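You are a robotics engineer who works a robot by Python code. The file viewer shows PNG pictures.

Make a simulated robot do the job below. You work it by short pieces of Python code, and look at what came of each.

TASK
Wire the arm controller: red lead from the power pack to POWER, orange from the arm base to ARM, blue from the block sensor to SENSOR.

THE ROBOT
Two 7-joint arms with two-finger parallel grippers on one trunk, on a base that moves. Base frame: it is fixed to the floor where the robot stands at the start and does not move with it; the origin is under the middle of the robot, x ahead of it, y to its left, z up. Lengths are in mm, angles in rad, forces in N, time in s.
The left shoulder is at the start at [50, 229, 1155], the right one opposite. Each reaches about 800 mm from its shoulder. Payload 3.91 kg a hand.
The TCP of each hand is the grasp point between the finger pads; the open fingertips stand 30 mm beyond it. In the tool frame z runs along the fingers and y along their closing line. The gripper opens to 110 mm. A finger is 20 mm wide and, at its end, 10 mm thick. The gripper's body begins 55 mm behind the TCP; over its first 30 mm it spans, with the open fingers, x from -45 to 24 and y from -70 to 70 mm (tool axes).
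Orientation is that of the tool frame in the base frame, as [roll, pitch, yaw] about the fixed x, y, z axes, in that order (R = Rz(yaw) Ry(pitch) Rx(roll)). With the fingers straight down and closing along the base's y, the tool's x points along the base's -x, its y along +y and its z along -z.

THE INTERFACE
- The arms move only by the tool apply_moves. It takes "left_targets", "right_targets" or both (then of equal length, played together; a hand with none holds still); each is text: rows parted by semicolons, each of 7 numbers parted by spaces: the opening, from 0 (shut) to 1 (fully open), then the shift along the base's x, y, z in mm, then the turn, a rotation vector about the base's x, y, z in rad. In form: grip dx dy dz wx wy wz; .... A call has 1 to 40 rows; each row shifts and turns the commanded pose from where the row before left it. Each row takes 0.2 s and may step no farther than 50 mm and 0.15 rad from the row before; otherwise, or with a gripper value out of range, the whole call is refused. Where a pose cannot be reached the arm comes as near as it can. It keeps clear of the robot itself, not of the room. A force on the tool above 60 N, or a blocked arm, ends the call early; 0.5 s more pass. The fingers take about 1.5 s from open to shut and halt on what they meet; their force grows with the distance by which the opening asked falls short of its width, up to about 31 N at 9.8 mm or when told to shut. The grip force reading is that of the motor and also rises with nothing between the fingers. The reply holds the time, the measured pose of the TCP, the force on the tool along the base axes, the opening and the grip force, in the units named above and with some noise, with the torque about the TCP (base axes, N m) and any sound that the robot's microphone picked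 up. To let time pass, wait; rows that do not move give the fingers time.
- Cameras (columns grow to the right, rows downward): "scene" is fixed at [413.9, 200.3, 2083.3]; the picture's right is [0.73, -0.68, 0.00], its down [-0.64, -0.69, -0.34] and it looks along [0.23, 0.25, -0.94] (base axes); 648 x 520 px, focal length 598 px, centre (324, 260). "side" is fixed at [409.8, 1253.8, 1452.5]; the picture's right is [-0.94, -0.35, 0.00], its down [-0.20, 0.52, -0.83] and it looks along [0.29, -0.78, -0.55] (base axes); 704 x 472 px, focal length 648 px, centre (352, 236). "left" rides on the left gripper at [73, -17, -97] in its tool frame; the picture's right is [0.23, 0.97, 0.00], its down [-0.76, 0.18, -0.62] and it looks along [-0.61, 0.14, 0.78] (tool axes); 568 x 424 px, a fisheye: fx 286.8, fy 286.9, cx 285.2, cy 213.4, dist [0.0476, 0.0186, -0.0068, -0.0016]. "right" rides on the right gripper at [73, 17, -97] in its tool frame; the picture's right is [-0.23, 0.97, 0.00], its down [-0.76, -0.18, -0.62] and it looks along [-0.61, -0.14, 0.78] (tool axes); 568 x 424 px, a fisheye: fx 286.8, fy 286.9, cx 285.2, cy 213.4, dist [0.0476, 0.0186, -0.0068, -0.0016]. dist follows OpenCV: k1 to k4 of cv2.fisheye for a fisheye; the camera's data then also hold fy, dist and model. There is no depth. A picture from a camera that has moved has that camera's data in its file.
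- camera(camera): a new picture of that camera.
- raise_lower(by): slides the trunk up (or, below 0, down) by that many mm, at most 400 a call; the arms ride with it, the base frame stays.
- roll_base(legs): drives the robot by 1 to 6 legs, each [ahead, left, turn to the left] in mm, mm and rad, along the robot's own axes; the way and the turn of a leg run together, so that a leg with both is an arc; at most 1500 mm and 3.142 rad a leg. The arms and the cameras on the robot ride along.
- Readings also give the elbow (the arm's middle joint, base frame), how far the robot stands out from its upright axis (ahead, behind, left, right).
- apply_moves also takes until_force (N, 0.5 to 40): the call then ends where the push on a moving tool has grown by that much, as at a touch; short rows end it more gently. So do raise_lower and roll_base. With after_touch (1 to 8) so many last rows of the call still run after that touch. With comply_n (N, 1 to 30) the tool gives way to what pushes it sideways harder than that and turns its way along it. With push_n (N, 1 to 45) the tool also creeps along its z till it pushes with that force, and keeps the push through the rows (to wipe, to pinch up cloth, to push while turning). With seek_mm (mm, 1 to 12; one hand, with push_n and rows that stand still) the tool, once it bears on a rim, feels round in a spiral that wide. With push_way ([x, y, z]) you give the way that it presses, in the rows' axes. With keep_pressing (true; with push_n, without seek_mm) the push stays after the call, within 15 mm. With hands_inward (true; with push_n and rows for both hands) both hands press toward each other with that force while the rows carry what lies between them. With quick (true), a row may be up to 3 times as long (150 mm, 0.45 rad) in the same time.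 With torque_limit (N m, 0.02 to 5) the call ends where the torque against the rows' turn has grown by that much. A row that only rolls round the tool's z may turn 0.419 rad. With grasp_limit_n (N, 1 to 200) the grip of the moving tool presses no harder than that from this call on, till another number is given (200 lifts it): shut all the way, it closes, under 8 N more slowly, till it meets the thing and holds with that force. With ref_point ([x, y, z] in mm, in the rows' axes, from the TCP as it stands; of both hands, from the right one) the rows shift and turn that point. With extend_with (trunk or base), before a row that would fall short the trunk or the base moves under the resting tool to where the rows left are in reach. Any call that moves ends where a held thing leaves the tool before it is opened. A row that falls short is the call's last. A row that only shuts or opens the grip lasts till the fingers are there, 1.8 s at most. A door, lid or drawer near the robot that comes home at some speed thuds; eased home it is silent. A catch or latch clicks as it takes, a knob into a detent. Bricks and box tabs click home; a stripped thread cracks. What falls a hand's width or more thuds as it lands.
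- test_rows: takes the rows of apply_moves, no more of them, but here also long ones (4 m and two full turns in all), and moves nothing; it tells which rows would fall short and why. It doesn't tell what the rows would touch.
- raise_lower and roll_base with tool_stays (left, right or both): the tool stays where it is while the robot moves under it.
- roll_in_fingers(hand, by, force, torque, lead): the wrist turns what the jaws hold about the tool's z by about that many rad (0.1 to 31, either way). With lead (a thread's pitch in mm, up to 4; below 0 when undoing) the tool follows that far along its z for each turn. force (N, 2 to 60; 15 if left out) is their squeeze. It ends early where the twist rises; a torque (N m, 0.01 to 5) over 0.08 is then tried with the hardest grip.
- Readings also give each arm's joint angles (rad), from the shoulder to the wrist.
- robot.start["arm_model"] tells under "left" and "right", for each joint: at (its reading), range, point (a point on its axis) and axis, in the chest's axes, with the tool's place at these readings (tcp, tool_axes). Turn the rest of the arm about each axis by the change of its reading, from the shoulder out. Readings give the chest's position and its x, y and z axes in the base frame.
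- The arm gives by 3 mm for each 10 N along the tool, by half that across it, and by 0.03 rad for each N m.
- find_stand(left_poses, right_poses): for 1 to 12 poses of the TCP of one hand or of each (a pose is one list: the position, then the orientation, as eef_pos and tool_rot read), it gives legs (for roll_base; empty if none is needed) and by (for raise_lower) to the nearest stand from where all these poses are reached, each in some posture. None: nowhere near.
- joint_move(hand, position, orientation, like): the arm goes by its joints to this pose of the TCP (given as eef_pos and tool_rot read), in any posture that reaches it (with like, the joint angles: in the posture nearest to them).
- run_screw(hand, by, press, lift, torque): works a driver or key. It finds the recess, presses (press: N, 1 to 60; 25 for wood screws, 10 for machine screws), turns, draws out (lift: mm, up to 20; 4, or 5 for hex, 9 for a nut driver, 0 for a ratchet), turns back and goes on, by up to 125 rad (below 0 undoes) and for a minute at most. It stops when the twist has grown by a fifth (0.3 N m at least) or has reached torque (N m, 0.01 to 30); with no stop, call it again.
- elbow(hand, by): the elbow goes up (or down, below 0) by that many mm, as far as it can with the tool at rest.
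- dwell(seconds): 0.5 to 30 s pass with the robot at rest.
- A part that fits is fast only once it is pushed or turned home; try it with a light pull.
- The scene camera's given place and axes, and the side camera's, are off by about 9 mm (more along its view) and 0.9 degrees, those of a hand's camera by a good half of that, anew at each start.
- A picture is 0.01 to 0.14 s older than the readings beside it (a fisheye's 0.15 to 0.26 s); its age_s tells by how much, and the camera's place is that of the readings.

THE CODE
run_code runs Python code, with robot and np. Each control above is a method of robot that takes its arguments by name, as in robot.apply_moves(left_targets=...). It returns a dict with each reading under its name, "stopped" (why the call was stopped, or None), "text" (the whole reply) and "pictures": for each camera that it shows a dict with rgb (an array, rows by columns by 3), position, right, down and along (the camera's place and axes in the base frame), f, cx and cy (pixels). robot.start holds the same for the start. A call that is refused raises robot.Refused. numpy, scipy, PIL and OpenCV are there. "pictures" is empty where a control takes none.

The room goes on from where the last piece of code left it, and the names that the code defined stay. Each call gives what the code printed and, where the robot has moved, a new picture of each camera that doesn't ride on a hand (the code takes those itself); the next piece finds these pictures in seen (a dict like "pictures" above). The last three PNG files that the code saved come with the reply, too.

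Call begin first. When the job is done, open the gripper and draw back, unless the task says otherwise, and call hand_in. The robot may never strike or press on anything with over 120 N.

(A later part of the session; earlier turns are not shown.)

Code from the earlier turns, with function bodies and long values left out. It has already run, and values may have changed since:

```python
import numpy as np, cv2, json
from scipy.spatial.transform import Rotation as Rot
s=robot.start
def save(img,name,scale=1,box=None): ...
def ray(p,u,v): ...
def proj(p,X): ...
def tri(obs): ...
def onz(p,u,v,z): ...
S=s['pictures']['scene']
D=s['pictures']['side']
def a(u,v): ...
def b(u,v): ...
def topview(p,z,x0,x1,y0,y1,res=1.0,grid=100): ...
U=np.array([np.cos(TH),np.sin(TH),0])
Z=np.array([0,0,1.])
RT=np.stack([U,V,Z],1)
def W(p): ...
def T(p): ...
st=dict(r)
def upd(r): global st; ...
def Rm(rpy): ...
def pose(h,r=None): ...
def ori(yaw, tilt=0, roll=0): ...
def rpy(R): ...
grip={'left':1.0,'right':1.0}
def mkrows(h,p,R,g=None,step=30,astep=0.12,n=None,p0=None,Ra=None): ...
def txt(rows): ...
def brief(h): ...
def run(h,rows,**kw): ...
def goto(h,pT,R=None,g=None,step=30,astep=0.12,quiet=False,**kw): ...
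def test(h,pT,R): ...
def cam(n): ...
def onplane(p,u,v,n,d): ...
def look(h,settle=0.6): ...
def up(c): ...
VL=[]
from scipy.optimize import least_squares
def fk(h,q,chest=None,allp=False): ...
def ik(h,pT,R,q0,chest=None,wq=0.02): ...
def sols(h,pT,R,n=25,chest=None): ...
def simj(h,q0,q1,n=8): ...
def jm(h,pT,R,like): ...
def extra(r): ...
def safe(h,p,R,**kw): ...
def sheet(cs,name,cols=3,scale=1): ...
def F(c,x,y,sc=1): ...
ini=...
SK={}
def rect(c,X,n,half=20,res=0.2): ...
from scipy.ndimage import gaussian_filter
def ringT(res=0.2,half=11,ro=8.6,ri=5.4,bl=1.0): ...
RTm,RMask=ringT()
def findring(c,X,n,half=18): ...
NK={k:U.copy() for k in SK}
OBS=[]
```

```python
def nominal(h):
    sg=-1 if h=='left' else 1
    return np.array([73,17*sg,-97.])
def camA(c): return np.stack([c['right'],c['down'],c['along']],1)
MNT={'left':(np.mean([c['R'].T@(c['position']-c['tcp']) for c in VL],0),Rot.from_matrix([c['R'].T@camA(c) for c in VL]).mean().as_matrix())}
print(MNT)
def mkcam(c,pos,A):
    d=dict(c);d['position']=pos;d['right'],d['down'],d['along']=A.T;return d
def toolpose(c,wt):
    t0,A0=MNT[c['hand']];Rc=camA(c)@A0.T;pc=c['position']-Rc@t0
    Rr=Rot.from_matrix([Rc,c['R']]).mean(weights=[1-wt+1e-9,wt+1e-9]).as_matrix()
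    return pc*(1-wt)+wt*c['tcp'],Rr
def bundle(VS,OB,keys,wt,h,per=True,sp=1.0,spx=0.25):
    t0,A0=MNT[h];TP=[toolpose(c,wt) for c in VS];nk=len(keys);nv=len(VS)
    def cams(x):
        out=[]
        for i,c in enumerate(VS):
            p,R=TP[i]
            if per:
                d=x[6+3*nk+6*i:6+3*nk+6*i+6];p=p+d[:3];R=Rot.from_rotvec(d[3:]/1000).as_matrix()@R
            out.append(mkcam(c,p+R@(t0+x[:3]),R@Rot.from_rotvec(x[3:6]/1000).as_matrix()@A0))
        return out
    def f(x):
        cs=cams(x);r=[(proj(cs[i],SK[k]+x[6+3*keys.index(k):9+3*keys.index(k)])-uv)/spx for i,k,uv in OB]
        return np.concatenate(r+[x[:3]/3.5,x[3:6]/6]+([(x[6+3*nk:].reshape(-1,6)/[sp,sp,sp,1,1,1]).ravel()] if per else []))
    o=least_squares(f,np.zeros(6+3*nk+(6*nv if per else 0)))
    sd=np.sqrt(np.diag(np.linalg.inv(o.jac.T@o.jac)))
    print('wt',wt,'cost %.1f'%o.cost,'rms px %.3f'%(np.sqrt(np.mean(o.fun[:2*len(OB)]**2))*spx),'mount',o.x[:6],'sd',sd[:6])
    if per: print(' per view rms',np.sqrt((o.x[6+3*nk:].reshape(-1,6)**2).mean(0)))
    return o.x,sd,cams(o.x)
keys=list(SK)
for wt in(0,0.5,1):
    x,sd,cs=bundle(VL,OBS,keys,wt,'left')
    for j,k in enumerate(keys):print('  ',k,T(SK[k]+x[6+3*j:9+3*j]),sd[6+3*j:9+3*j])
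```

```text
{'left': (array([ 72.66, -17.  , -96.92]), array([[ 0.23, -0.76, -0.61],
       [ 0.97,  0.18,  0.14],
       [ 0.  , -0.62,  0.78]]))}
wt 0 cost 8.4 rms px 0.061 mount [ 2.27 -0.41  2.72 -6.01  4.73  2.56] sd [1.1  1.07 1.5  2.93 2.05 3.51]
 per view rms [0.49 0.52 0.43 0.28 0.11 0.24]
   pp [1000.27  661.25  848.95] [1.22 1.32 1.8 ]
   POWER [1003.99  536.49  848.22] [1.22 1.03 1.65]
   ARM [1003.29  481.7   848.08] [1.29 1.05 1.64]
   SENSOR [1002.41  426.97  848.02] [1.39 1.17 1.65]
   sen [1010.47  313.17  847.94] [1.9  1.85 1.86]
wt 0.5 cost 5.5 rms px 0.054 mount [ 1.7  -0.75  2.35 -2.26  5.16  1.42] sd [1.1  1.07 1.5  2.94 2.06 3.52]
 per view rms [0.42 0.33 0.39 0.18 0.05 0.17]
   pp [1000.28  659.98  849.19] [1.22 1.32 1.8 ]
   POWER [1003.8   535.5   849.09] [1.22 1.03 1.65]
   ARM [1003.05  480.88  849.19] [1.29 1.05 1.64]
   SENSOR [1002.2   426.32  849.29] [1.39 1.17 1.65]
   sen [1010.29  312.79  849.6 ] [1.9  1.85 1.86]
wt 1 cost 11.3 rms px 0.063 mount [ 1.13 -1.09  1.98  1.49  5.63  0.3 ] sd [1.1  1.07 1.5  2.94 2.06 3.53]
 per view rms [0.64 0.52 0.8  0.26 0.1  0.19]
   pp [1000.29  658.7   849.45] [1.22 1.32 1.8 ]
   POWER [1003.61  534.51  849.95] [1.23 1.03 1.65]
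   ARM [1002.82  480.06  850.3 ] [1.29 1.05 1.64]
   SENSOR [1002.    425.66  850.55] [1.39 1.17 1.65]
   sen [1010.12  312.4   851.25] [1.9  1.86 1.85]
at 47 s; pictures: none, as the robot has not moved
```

```python
x,sd,cs=bundle(VL,OBS,keys,0.5,'left')
for j,k in enumerate(keys): SK[k]=SK[k]+x[6+3*j:9+3*j]
goto('left',[880,560,1000],ori(0,15))
goto('left',[800,680,1070],ori(0,20))
VR=[]
for p,o in [([880,250,1000],(0,15)),([930,330,920],(0,20)),([910,380,930],(25,15)),([910,370,930],(-25,20)),([910,360,940],(0,35,-15)),([900,330,950],(10,5,15)),([880,200,980],(-35,15)),([900,60,950],(0,20)),([900,20,930],(15,20)),([900,90,930],(-25,20))]:
    if safe('right',p,ori(*o)): VR.append(look('right'))
sheet(VR,'a.png')
```

```text
wt 0.5 cost 5.5 rms px 0.054 mount [ 1.7  -0.75  2.35 -2.26  5.16  1.42] sd [1.1  1.07 1.5  2.94 2.06 3.52]
 per view rms [0.42 0.33 0.39 0.18 0.05 0.17]
left T [ 878.31  560.51 1002.1 ] yaw 0.1 tilt 14.9 roll -0.3 F [0.45 0.21 0.1 ] w 110.0 0.1 q [ 1.33  0.74 -1.18  1.89  1.24 -1.72  1.06] elb [ 682.15  811.44 1103.1 ]
left T [ 802.23  679.14 1068.6 ] yaw -0.4 tilt 20.3 roll 0.1 F [ 0.19 -0.55 -1.3 ] w 110.0 0.1 q [ 1.37  1.24 -0.99  2.21  1.46 -1.71  0.9 ] elb [ 561.86  902.86 1142.5 ]
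right T [880.24 251.   999.2 ] yaw 0.1 tilt 14.9 roll -0.3 F [-0.64 -0.58 -0.3 ] w 110.0 0.1 q [ 1.4   0.64 -1.27  1.86 -1.9   1.7  -2.  ] elb [ 703.15  -12.12 1116.4 ]
right T [930.19 331.31 920.3 ] yaw 0.1 tilt 20.1 roll 0.3 F [ 0.35 -0.28  0.2 ] w 110.0 0.0 q [ 1.31  0.38 -1.4   1.59 -2.14  1.5  -1.96] elb [ 733.8    60.42 1082.7 ]
right T [909.54 378.39 930.4 ] yaw 25.2 tilt 15.0 roll -0.0 F [0.69 0.36 0.  ] w 110.0 0.0 q [ 1.34  0.3  -1.41  1.54 -1.97  1.47 -2.37] elb [ 743.12   85.82 1090.1 ]
right T [909.09 370.2  930.8 ] yaw -25.2 tilt 19.8 roll -0.0 F [-0.42 -0.52  0.1 ] w 110.0 0.0 q [ 1.33  0.2  -1.4   1.5  -2.16  1.71 -1.47] elb [ 746.66  113.8  1084.5 ]
right T [910.24 358.58 939.3 ] yaw 0.1 tilt 35.0 roll -15.2 F [ 0.87  0.22 -0.7 ] w 110.0 0.1 q [ 1.44  0.23 -1.63  1.69 -2.35  1.67 -1.77] elb [ 749.69  105.16 1114.7 ]
right T [900.58 331.62 951.5 ] yaw 9.9 tilt 5.2 roll 15.3 F [-0.79  0.58  0.2 ] w 110.0 0.0 q [ 1.33  0.47 -1.3   1.56 -1.69  1.46 -2.26] elb [ 725.99   33.05 1093.6 ]
right T [879.91 198.78 979.6 ] yaw -34.8 tilt 15.1 roll 0.0 F [-0.5 -0.4  0.1] w 110.0 0.1 q [ 1.42  0.71 -1.35  1.85 -1.91  1.75 -1.46] elb [ 689.99  -32.58 1120.8 ]
right T [900.76  58.21 949.2 ] yaw -0.3 tilt 19.9 roll -0.1 F [-0.28 -0.35 -0.8 ] w 110.0 0.1 q [ 1.33  1.13 -1.34  1.84 -1.89  1.34 -2.42] elb [ 590.21 -114.72 1122.6 ]
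right T [896.8   24.07 936.7 ] yaw 14.8 tilt 20.3 roll -0.9 F [-6.96  4.69 11.  ] w 108.9 0.0 q [ 1.28  1.23 -1.34  1.77 -1.79  1.22 -2.85] elb [ 567.97 -129.42 1123.  ]
right T [902.09  87.81 923.8 ] yaw -25.0 tilt 19.8 roll 0.7 F [-0.09 -0.39  0.1 ] w 109.9 0.2 q [ 1.27  1.   -1.36  1.84 -2.06  1.46 -1.86] elb [ 625.17  -91.43 1106.4 ]
at 72 s; pictures: scene, side, a.png
```

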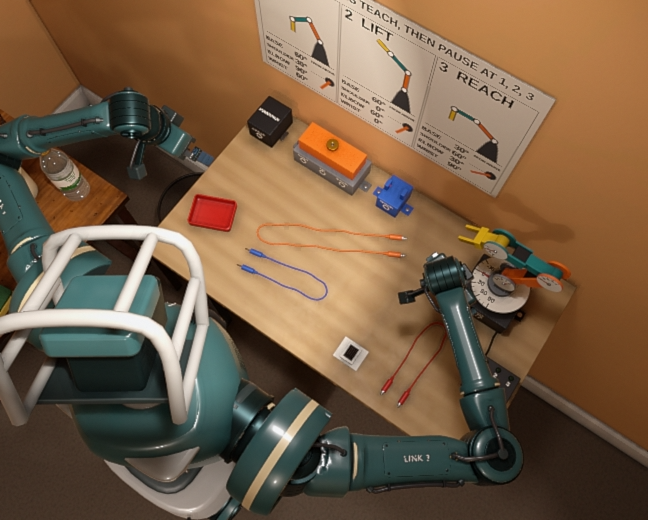

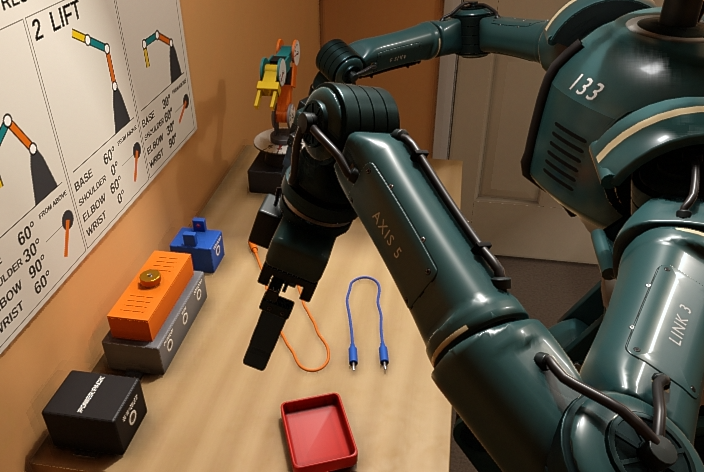

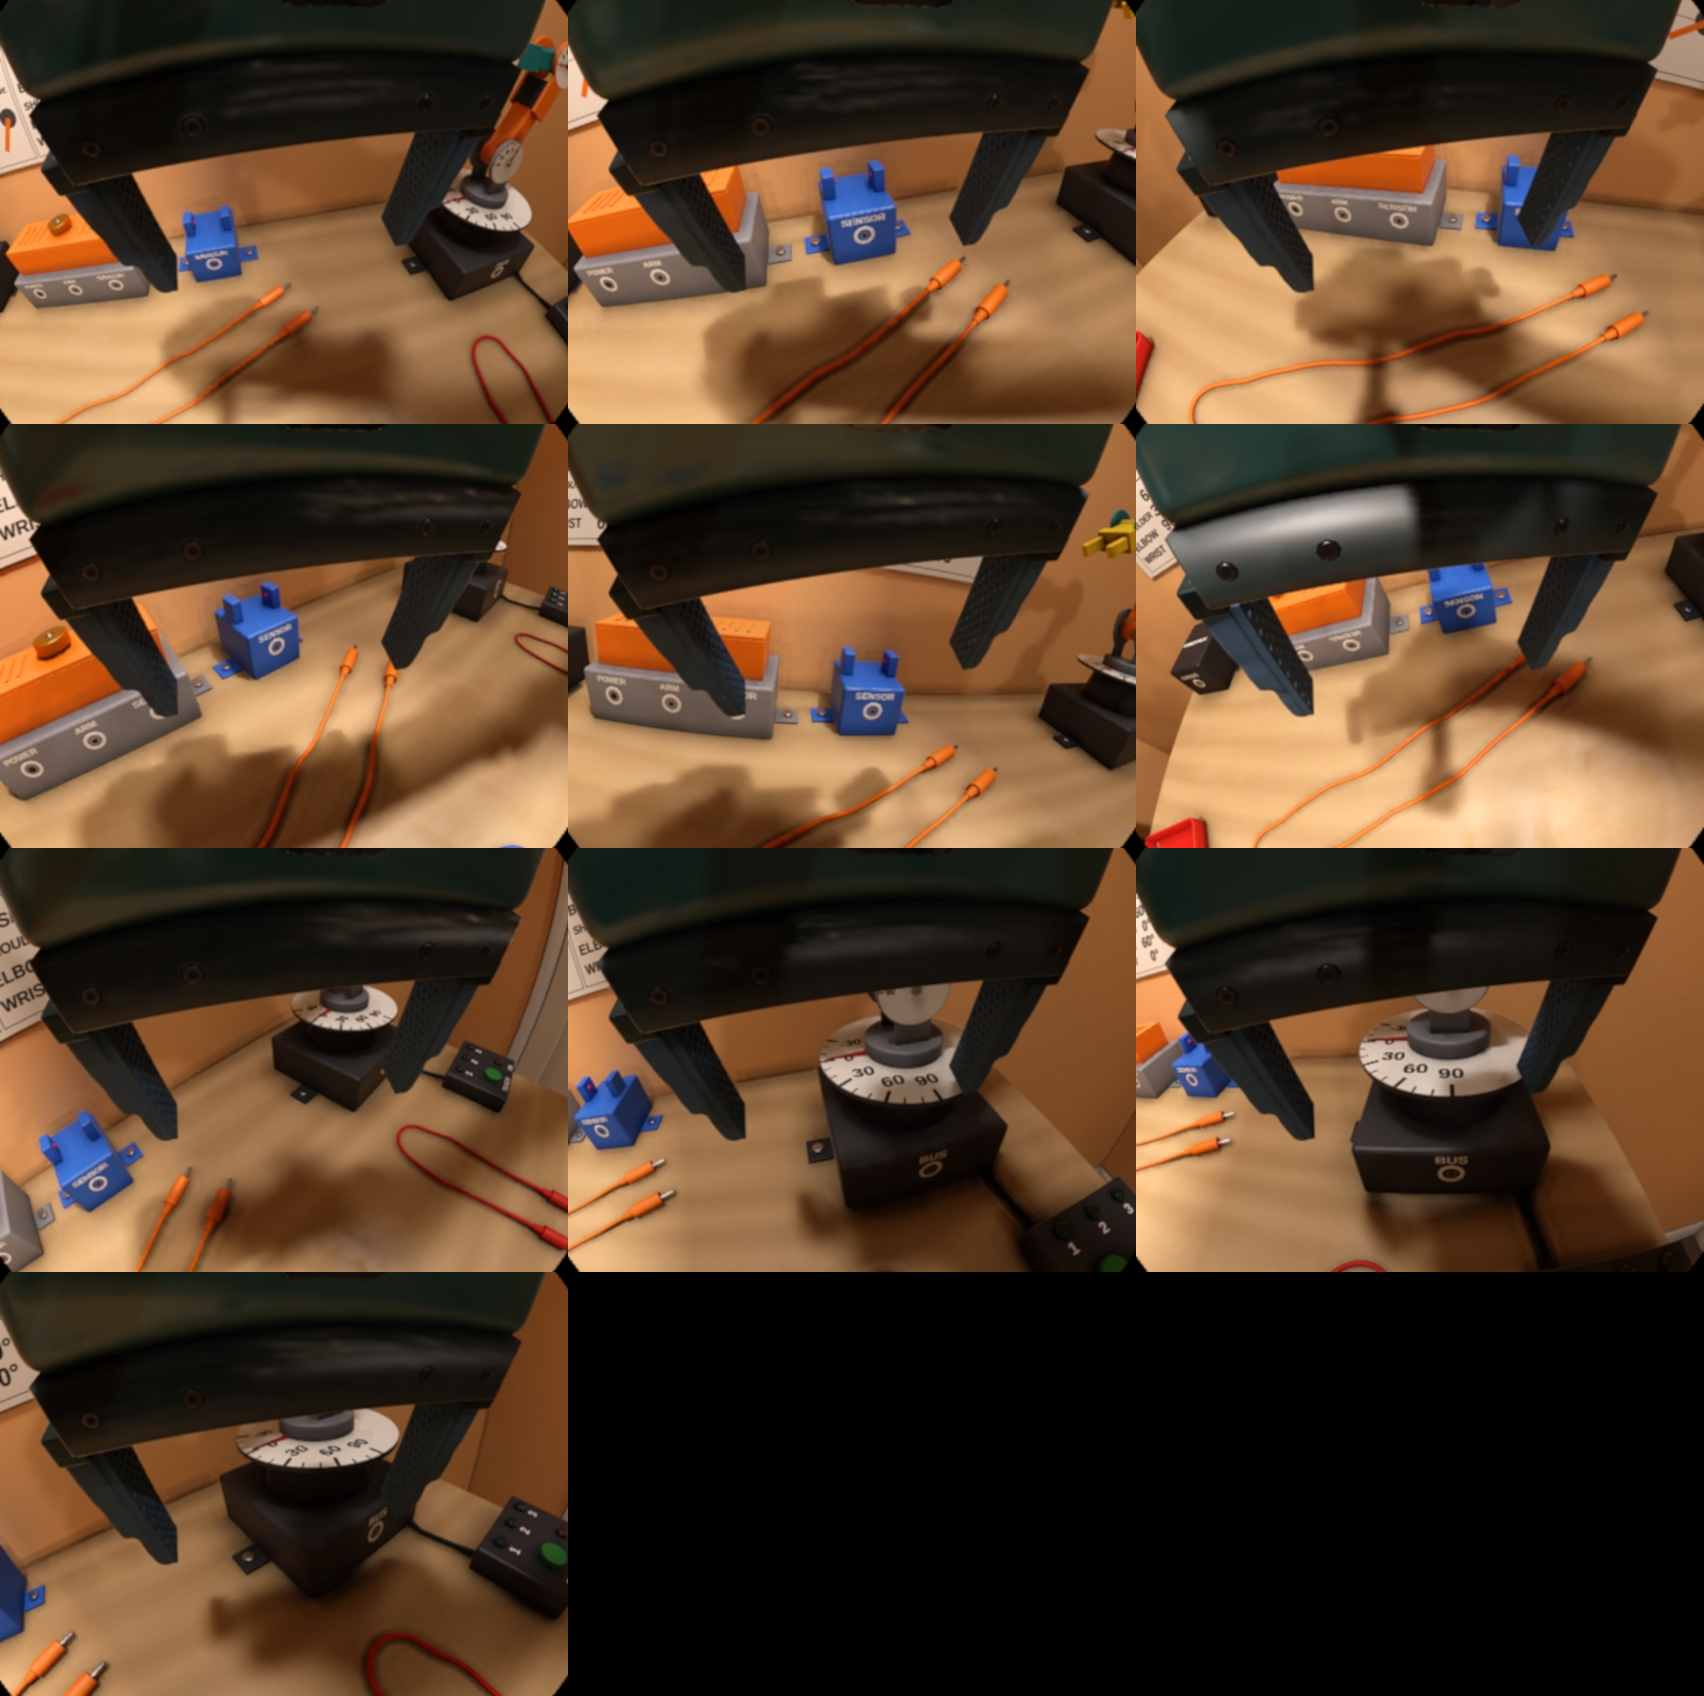

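```python
goto('right',[840,110,940],ori(-25,20),step=15,until_force=6)
goto('right',[796,130,1070],ori(0,20))
c=look('right');sc=cam('scene');sd_=cam('side')
R0pic=s['pictures']
save(np.hstack([S['rgb'][210:345,440:585],sc['rgb'][210:345,440:585]]),'a.png',5)
save(np.hstack([D['rgb'][30:210,230:340],sd_['rgb'][30:210,230:340]]),'b.png',5)
save(c,'c.png',2)
```

```text
right T [838.93 109.35 940.  ] yaw -24.7 tilt 20.1 roll 0.2 F [-0.14 -0.17 -0.9 ] w 109.9 0.0 q [ 1.27  1.07 -1.35  2.11 -2.06  1.55 -1.7 ] elb [ 605.26 -109.51 1111.  ]
right T [ 796.87  130.49 1069.6 ] yaw -0.4 tilt 19.9 roll -0.2 F [ 0.71 -0.97  0.4 ] w 109.9 0.0 q [ 1.5   1.15 -1.14  2.25 -1.68  1.72 -2.08] elb [ 589.12 -115.   1152.8 ]
at 77 s; pictures: scene, side, a.png, b.png, c.png
```

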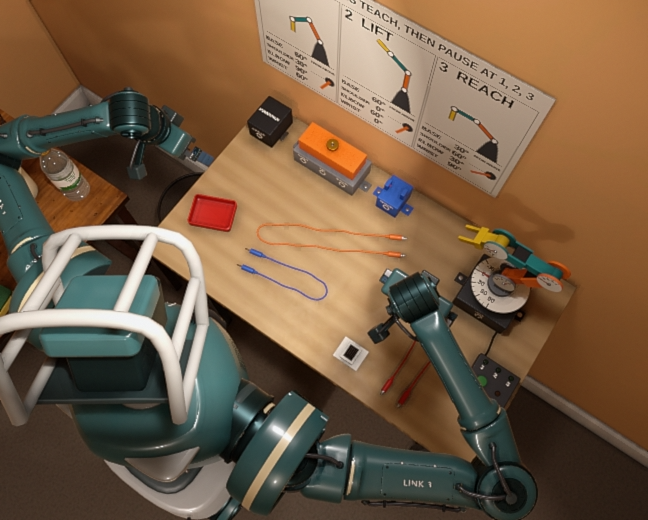

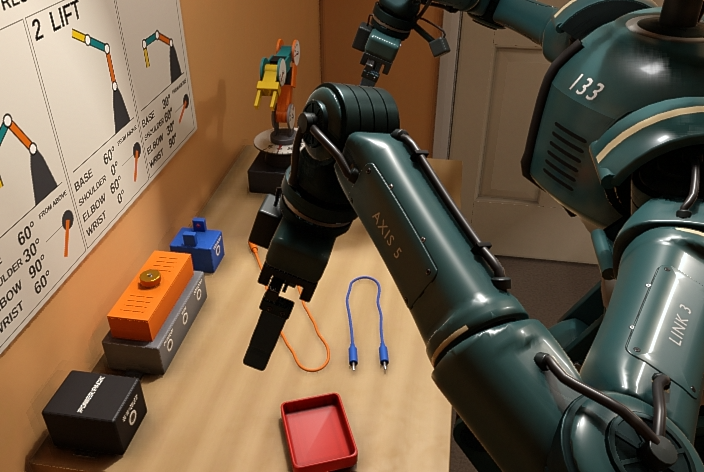

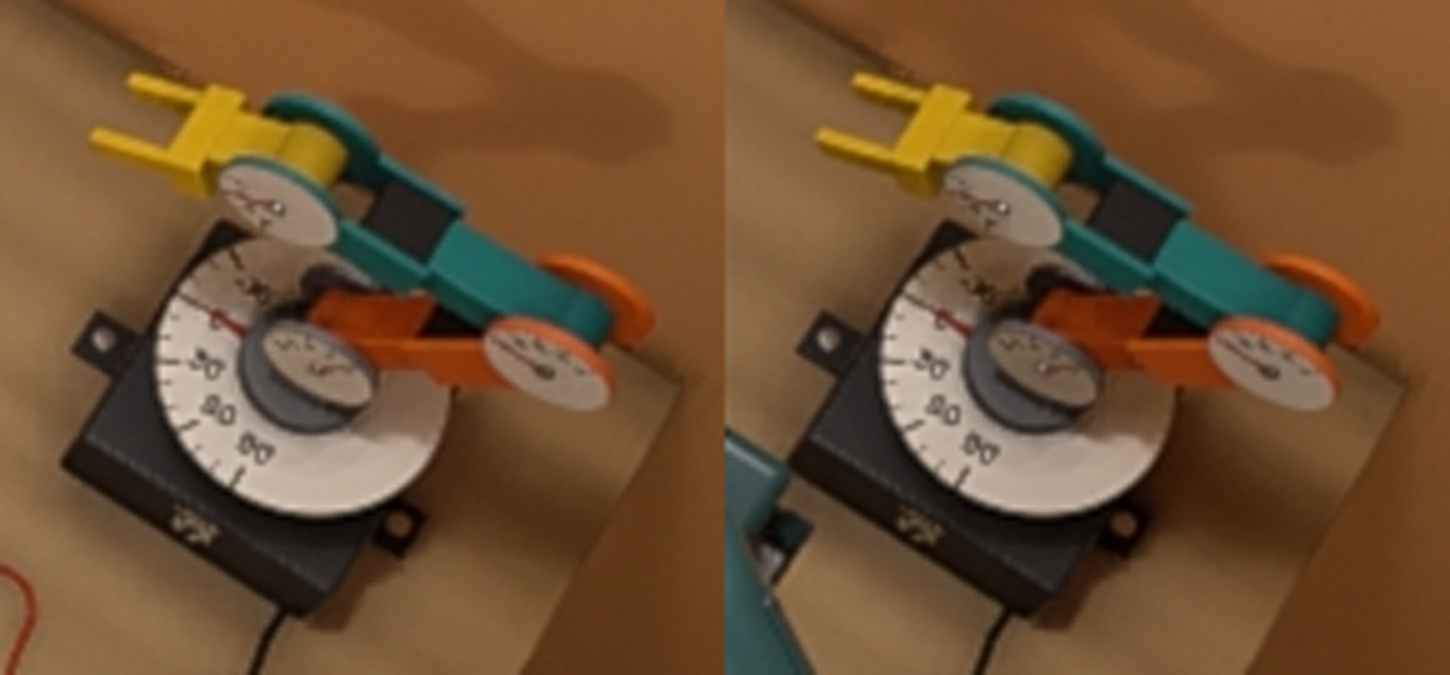

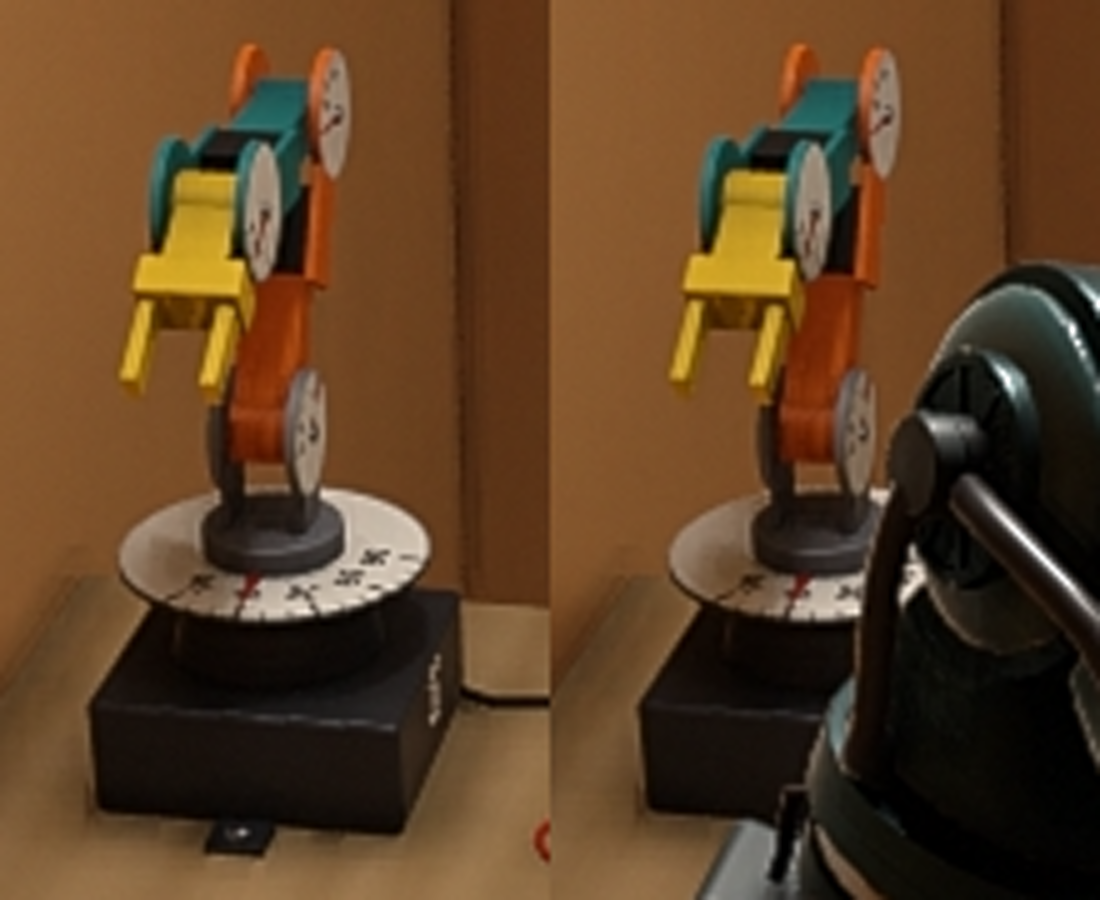

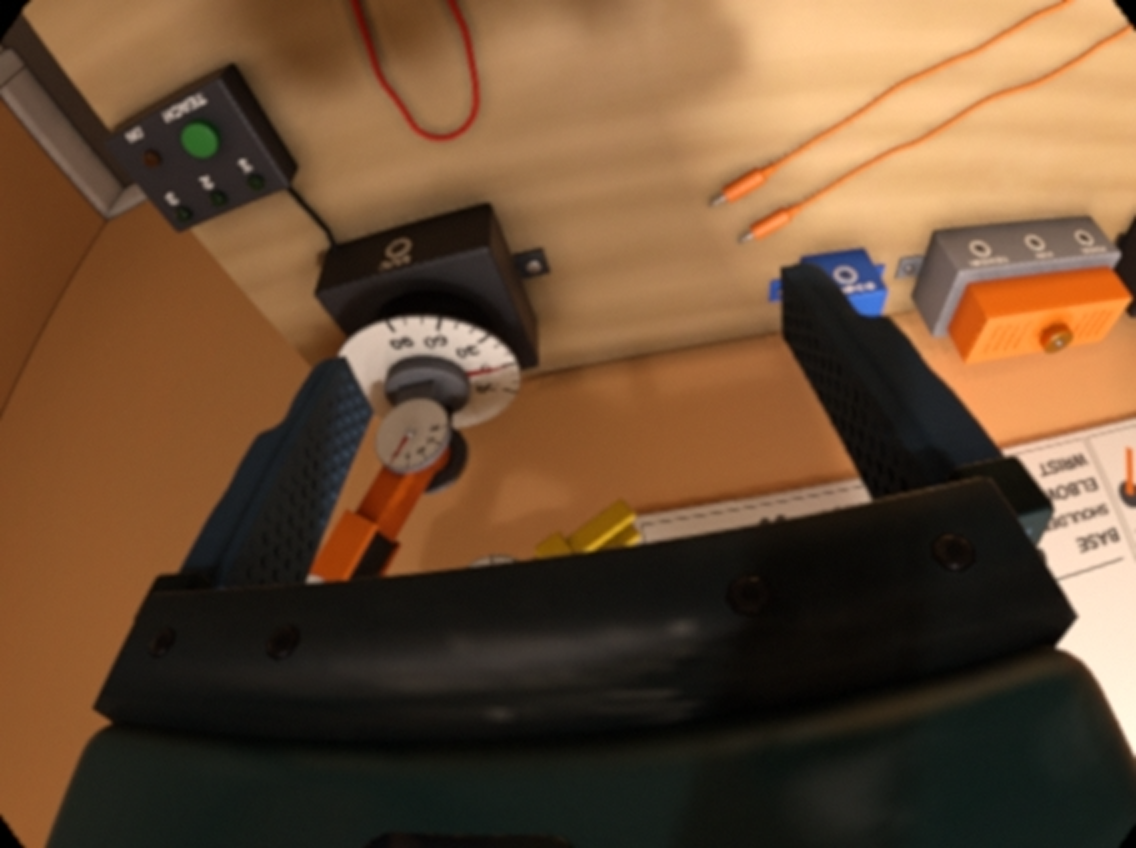

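```python
VR.append(c)
MNT['right']=(np.mean([c['R'].T@(c['position']-c['tcp']) for c in VR],0),Rot.from_matrix([c['R'].T@camA(c) for c in VR]).mean().as_matrix())
print(MNT['right'][0])
X,e=tri([F(VR[7],930-568,1168-848),F(VR[8],1451-1136,1173-848),F(VR[9],375,1531-1272),F(VR[0],498,271)]);print(T(X),e)
SK['bus']=X;NK['bus']=U.copy()
keys=list(SK)
ALL=VL+VR
def detect(VS,thr=0.88):
    OB=[]
    for i,c in enumerate(VS):
        row=[]
        for k in SK:
            if (SK[k]-c['position'])@c['along']<20: row.append(0);continue
            P,sc=findring(c,SK[k],NK[k]);row.append(sc)
            if sc>thr: OB.append((i,k,proj(c,P)))
    return OB
def bundle2(VS,OB,sp=0.7,spx=0.15):
    TP=[toolpose(c,0.5) for c in VS];nk=len(keys);nv=len(VS);o0=12+3*nk
    def cams(x):
        out=[]
        for i,c in enumerate(VS):
            p,R=TP[i];t0,A0=MNT[c['hand']];m=x[:6] if c['hand']=='left' else x[6:12]
            d=x[o0+6*i:o0+6*i+6];p=p+d[:3];R=Rot.from_rotvec(d[3:]/1000).as_matrix()@R
            out.append(mkcam(c,p+R@(t0+m[:3]),R@Rot.from_rotvec(m[3:6]/1000).as_matrix()@A0))
        return out
    def f(x):
        cs=cams(x);r=[(proj(cs[i],SK[k]+x[12+3*keys.index(k):15+3*keys.index(k)])-uv)/spx for i,k,uv in OB]
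        return np.concatenate(r+[x[:3]/3.5,x[3:6]/6,x[6:9]/3.5,x[9:12]/6,(x[o0:].reshape(-1,6)/[sp,sp,sp,.7,.7,.7]).ravel()])
    o=least_squares(f,np.zeros(o0+6*nv),loss='soft_l1',f_scale=2)
    sd=np.sqrt(np.diag(np.linalg.inv(o.jac.T@o.jac)))
    print('cost %.1f'%o.cost,len(OB),'rms px %.3f'%(np.sqrt(np.mean(o.fun[:2*len(OB)]**2))*spx),'\nmount',o.x[:12],'\nsd',sd[:12])
    print(' per view rms',np.sqrt((o.x[o0:].reshape(-1,6)**2).mean(0)))
    for j,k in enumerate(keys):
        SK[k]=SK[k]+o.x[12+3*j:15+3*j];print('  ',k,T(SK[k]),sd[12+3*j:15+3*j],sum(1 for q in OB if q[1]==k))
    return o.x,cams(o.x)
OB=detect(ALL);x,CS=bundle2(ALL,OB)
OB=detect(CS);x,CS=bundle2(ALL,OB)
CAL={'left':x[:6],'right':x[6:12]}
```

```text
[ 73.56  16.83 -97.27]
[901.24   8.89 849.77] [1.46, 2.11, 1.75, 2.12]
cost 27.3 65 rms px 0.055 
mount [ 2.23 -0.64  2.22 -2.57  4.56 -0.19 -4.79  1.85  3.21 -0.07 -1.62 -7.24] 
sd [0.7  0.72 0.96 1.75 1.38 1.64 0.79 0.86 0.98 2.13 2.   1.75]
 per view rms [0.48 0.39 0.4  0.3  0.07 0.34]
   pp [1000.57  661.04  848.46] [0.68 0.86 1.08] 7
   POWER [1004.56  535.98  848.21] [0.63 0.62 0.99] 15
   ARM [1004.04  480.89  848.17] [0.61 0.58 0.96] 12
   SENSOR [1003.44  425.92  848.12] [0.6  0.58 0.95] 12
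   sen [1012.2   310.89  848.16] [0.61 0.64 0.98] 16
   bus [906.7   12.09 849.41] [0.99 0.83 1.62] 3
cost 23.4 64 rms px 0.049 
mount [ 2.25 -0.65  2.35 -2.52  4.33  0.15 -4.77  1.71  3.25 -0.52 -1.71 -7.51] 
sd [0.69 0.71 0.95 1.74 1.38 1.64 0.79 0.86 0.97 2.13 2.   1.74]
 per view rms [0.46 0.36 0.38 0.24 0.06 0.31]
   pp [1000.41  660.83  848.6 ] [0.68 0.85 1.07] 7
   POWER [1004.31  535.89  848.36] [0.63 0.61 0.98] 15
   ARM [1003.86  480.87  848.26] [0.6  0.58 0.96] 12
   SENSOR [1003.3   425.94  848.17] [0.6  0.58 0.95] 12
   sen [1012.15  310.93  848.15] [0.61 0.63 0.98] 15
   bus [906.87  11.96 849.16] [0.99 0.83 1.62] 3
at 77 s; pictures: none, as the robot has not moved
```

```python
def cal(c):
    h=c['hand'];p,R=toolpose(c,0.5);t0,A0=MNT[h];m=CAL[h]
    d=mkcam(c,p+R@(t0+m[:3]),R@Rot.from_rotvec(m[3:6]/1000).as_matrix()@A0);d['tp']=p;d['tR']=R;return d
def tv(p,z,u0,u1,v0,v1,res=0.25,grid=20):
    us=np.arange(u1,u0,-res);vs=np.arange(v1,v0,-res)
    A,B=np.meshgrid(us,vs,indexing='ij')
    P=np.stack([A.ravel(),B.ravel(),np.full(A.size,z)],1)@RT.T
    uv=proj(p,P).reshape(A.shape+(2,)).astype(np.float32)
    im=cv2.remap(p['rgb'],uv[...,0],uv[...,1],cv2.INTER_CUBIC)
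    if grid:
        ov=im.copy()
        for x in np.arange(np.ceil(u0/grid)*grid,u1,grid):
            r=int(round((u1-x)/res));cv2.line(ov,(0,r),(im.shape[1],r),(0,255,255),1);cv2.putText(im,str(int(x)),(2,r-2),0,0.4,(0,255,255),1)
        for y in np.arange(np.ceil(v0/grid)*grid,v1,grid):
            c=int(round((v1-y)/res));cv2.line(ov,(c,0),(c,im.shape[0]),(0,255,255),1);cv2.putText(im,str(int(y)),(c+2,12),0,0.4,(0,255,255),1)
        im=cv2.addWeighted(im,0.7,ov,0.3,0)
    return im
save(np.vstack([np.hstack([tv(CS[i],822,970,1030,610,710,0.2) for i in(0,7,9)]),np.hstack([tv(CS[i],822,980,1040,260,360,0.2) for i in(5,12,15)])]),'a.png')
save(np.vstack([tv(CS[i],822,970,1030,380,580,0.15) for i in(5,6,9)]),'b.png')
save(np.vstack([tv(CS[i],822,870,940,-70,100,0.15) for i in(18,19,21)]),'c.png')
```

```text
at 77 s; pictures: a.png, b.png, c.png
```

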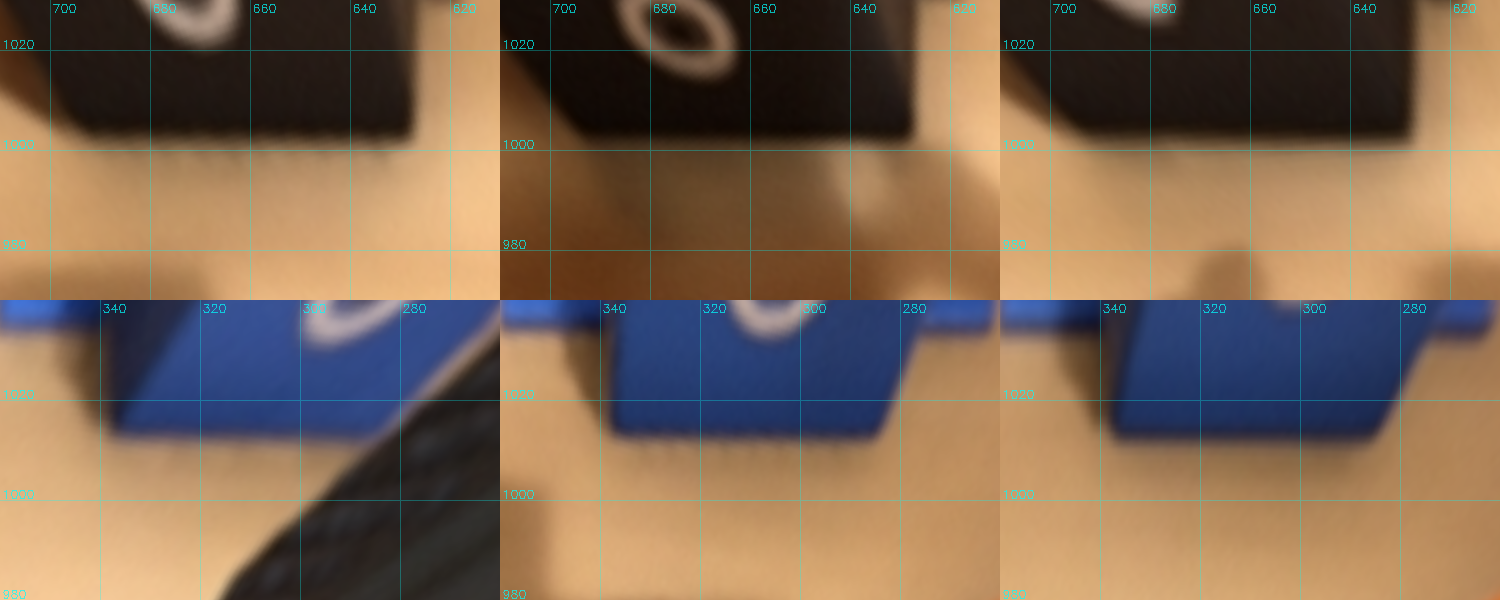

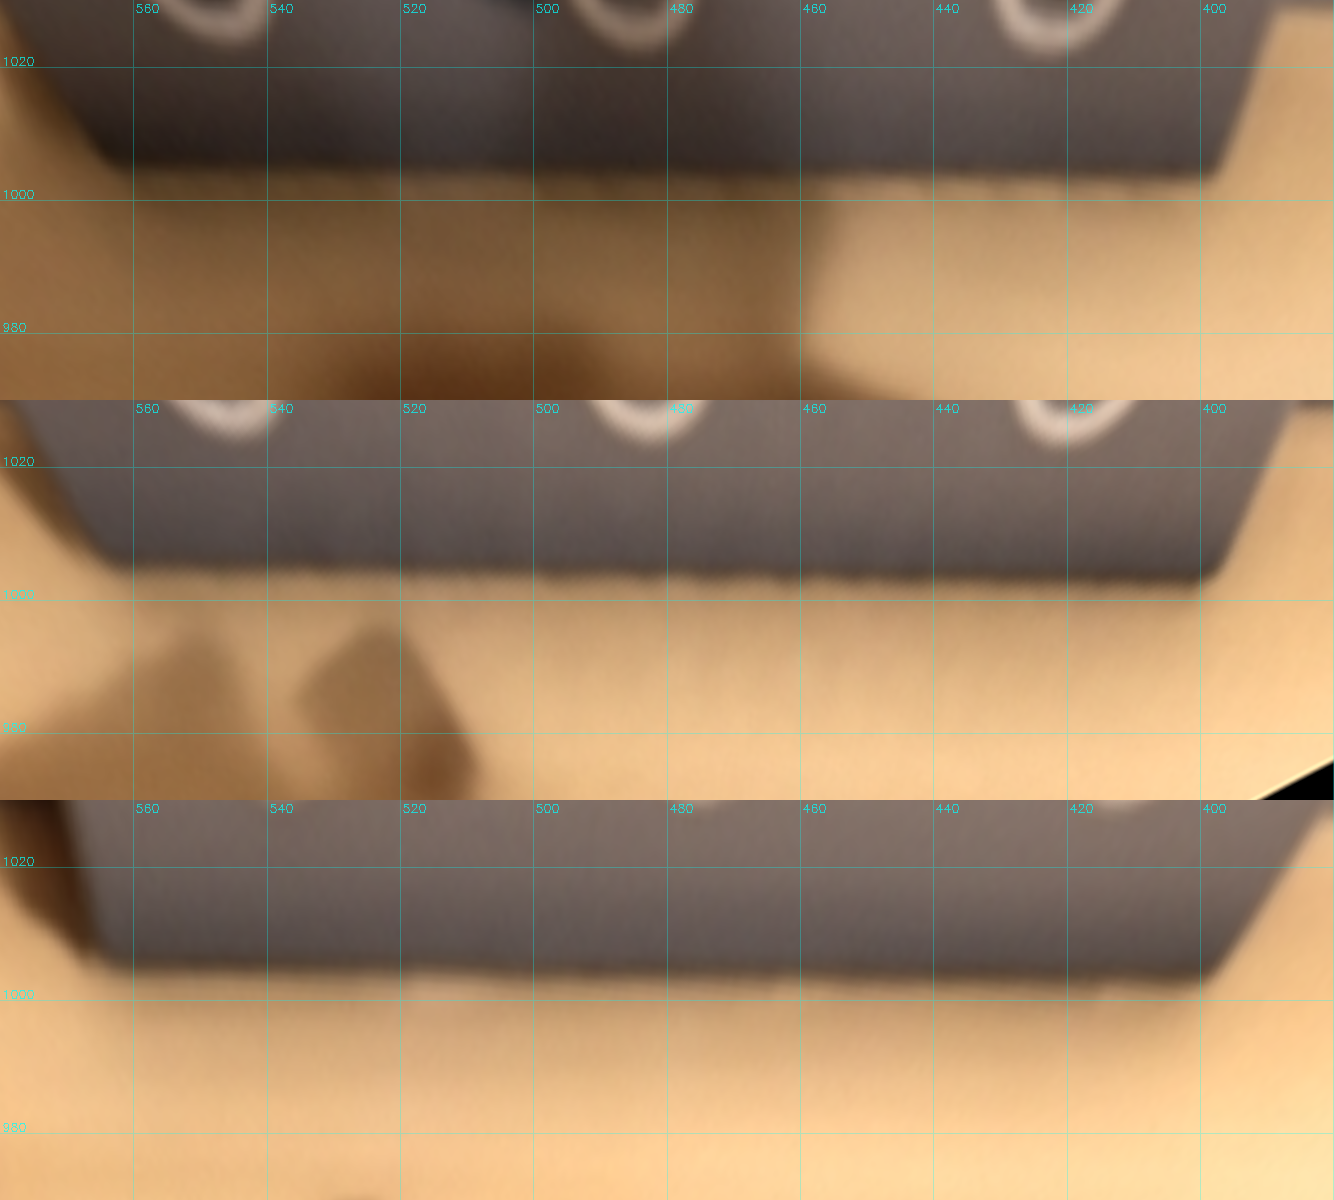

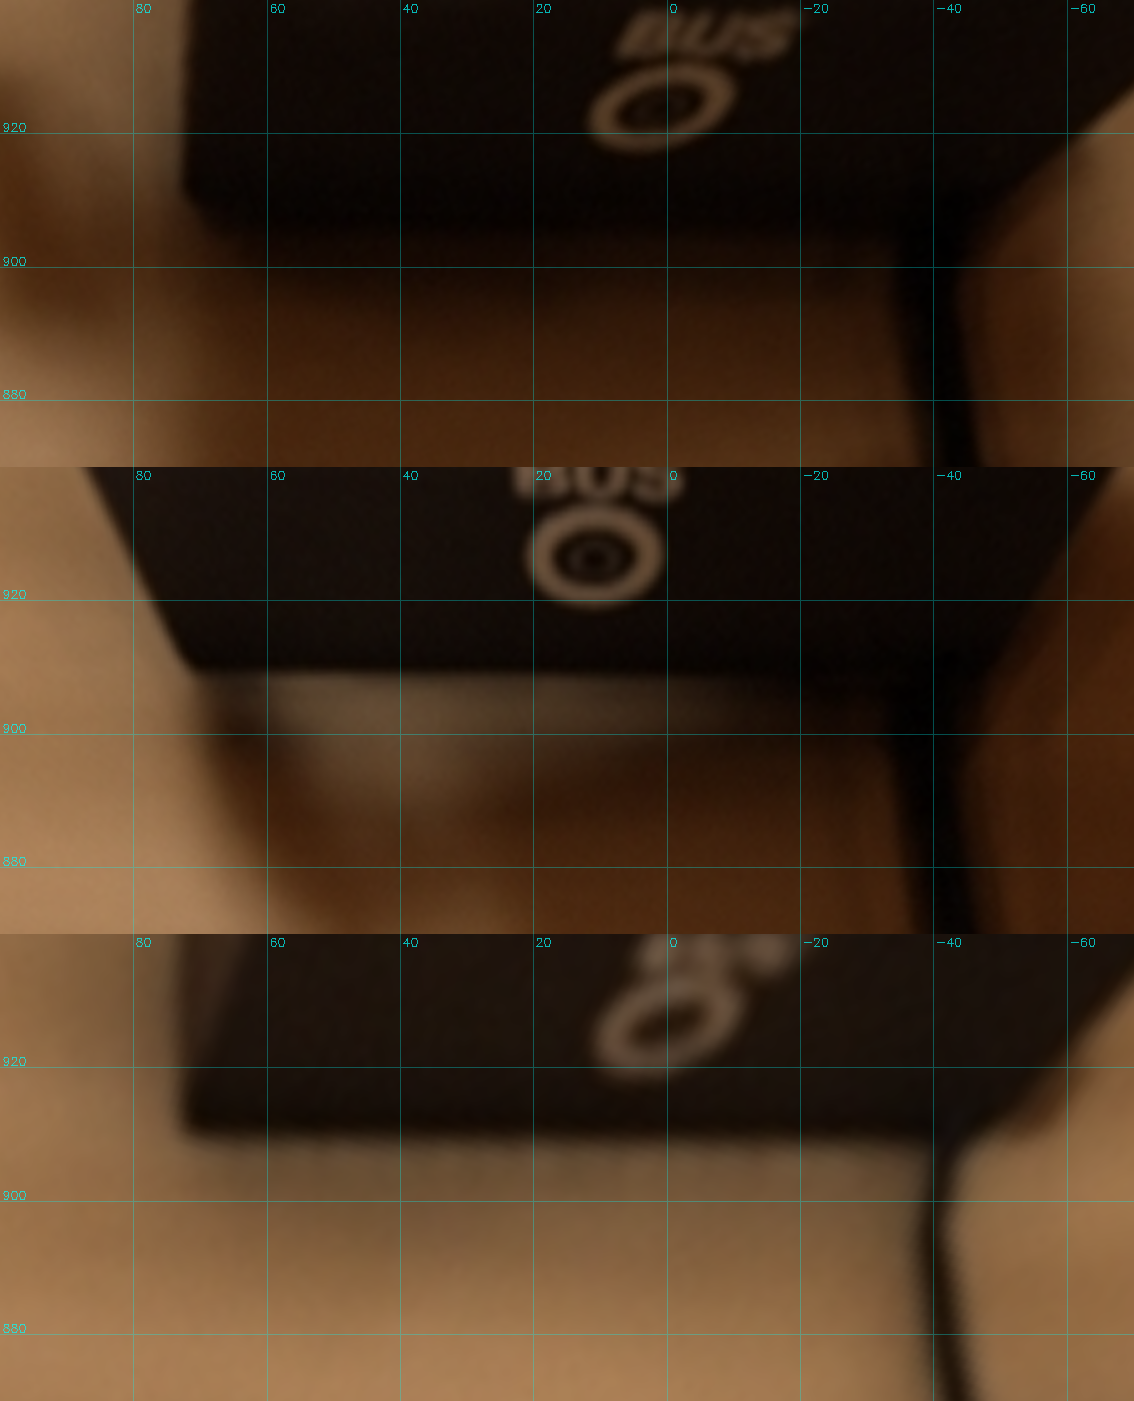

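```python
YS=-0.55
NS=W([np.cos(np.radians(YS)),np.sin(np.radians(YS)),0])
for k in NK: NK[k]=NS
save(np.vstack([np.hstack([tv(CS[i],828,900,990,200,300,0.17,10) for i in ii]) for ii in[(12,13),(15,17)]]),'a.png')
def setgrip(h,g,**kw):
    r=run(h,[[g,0,0,0,0,0,0]],**kw);return r
r=upd(robot.apply_moves(left_targets='0.2 0 0 0 0 0 0',right_targets='0.2 0 0 0 0 0 0'));grip.update(left=.2,right=.2)
GL=cal(look('left'));GR=cal(look('right'));print(GL['w'],GR['w'])
def drawtool(c,pts,im,sc,col=(0,255,0),off=(0,0)):
    uv=np.atleast_2d(proj(c,np.array(pts)@c['tR'].T+c['tp']))
    q=((np.array([567,423])-uv-off+.5)*sc-.5)
    for i in range(len(q)-1): cv2.line(im,tuple(np.round(q[i]).astype(int)),tuple(np.round(q[i+1]).astype(int)),col,1)
def zoom(c,sc=6,box=(220,130,350,300),gain=1):
    im=up(c)[box[1]:box[3],box[0]:box[2]].astype(np.float32)/255
    im=(im**(1/gain)*255).astype(np.uint8)
    return cv2.resize(im,None,fx=sc,fy=sc,interpolation=cv2.INTER_CUBIC)
ims=[]
for c in(GL,GR):
    im=zoom(c,gain=1.6)
    for sg in(1,-1):
        y=sg*c['w']/2
        drawtool(c,[[10,y,-30],[10,y,0],[10,y,30],[-10,y,30],[-10,y,0],[-10,y,-30]],im,6,off=(220,130))
        drawtool(c,[[10,y,30],[10,y+sg*10,30],[10,y+sg*10,0]],im,6,off=(220,130))
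    ims.append(im)
save(np.hstack(ims),'b.png')
```

```text
21.4 22.4
at 79 s; pictures: scene, side, a.png, b.png
```

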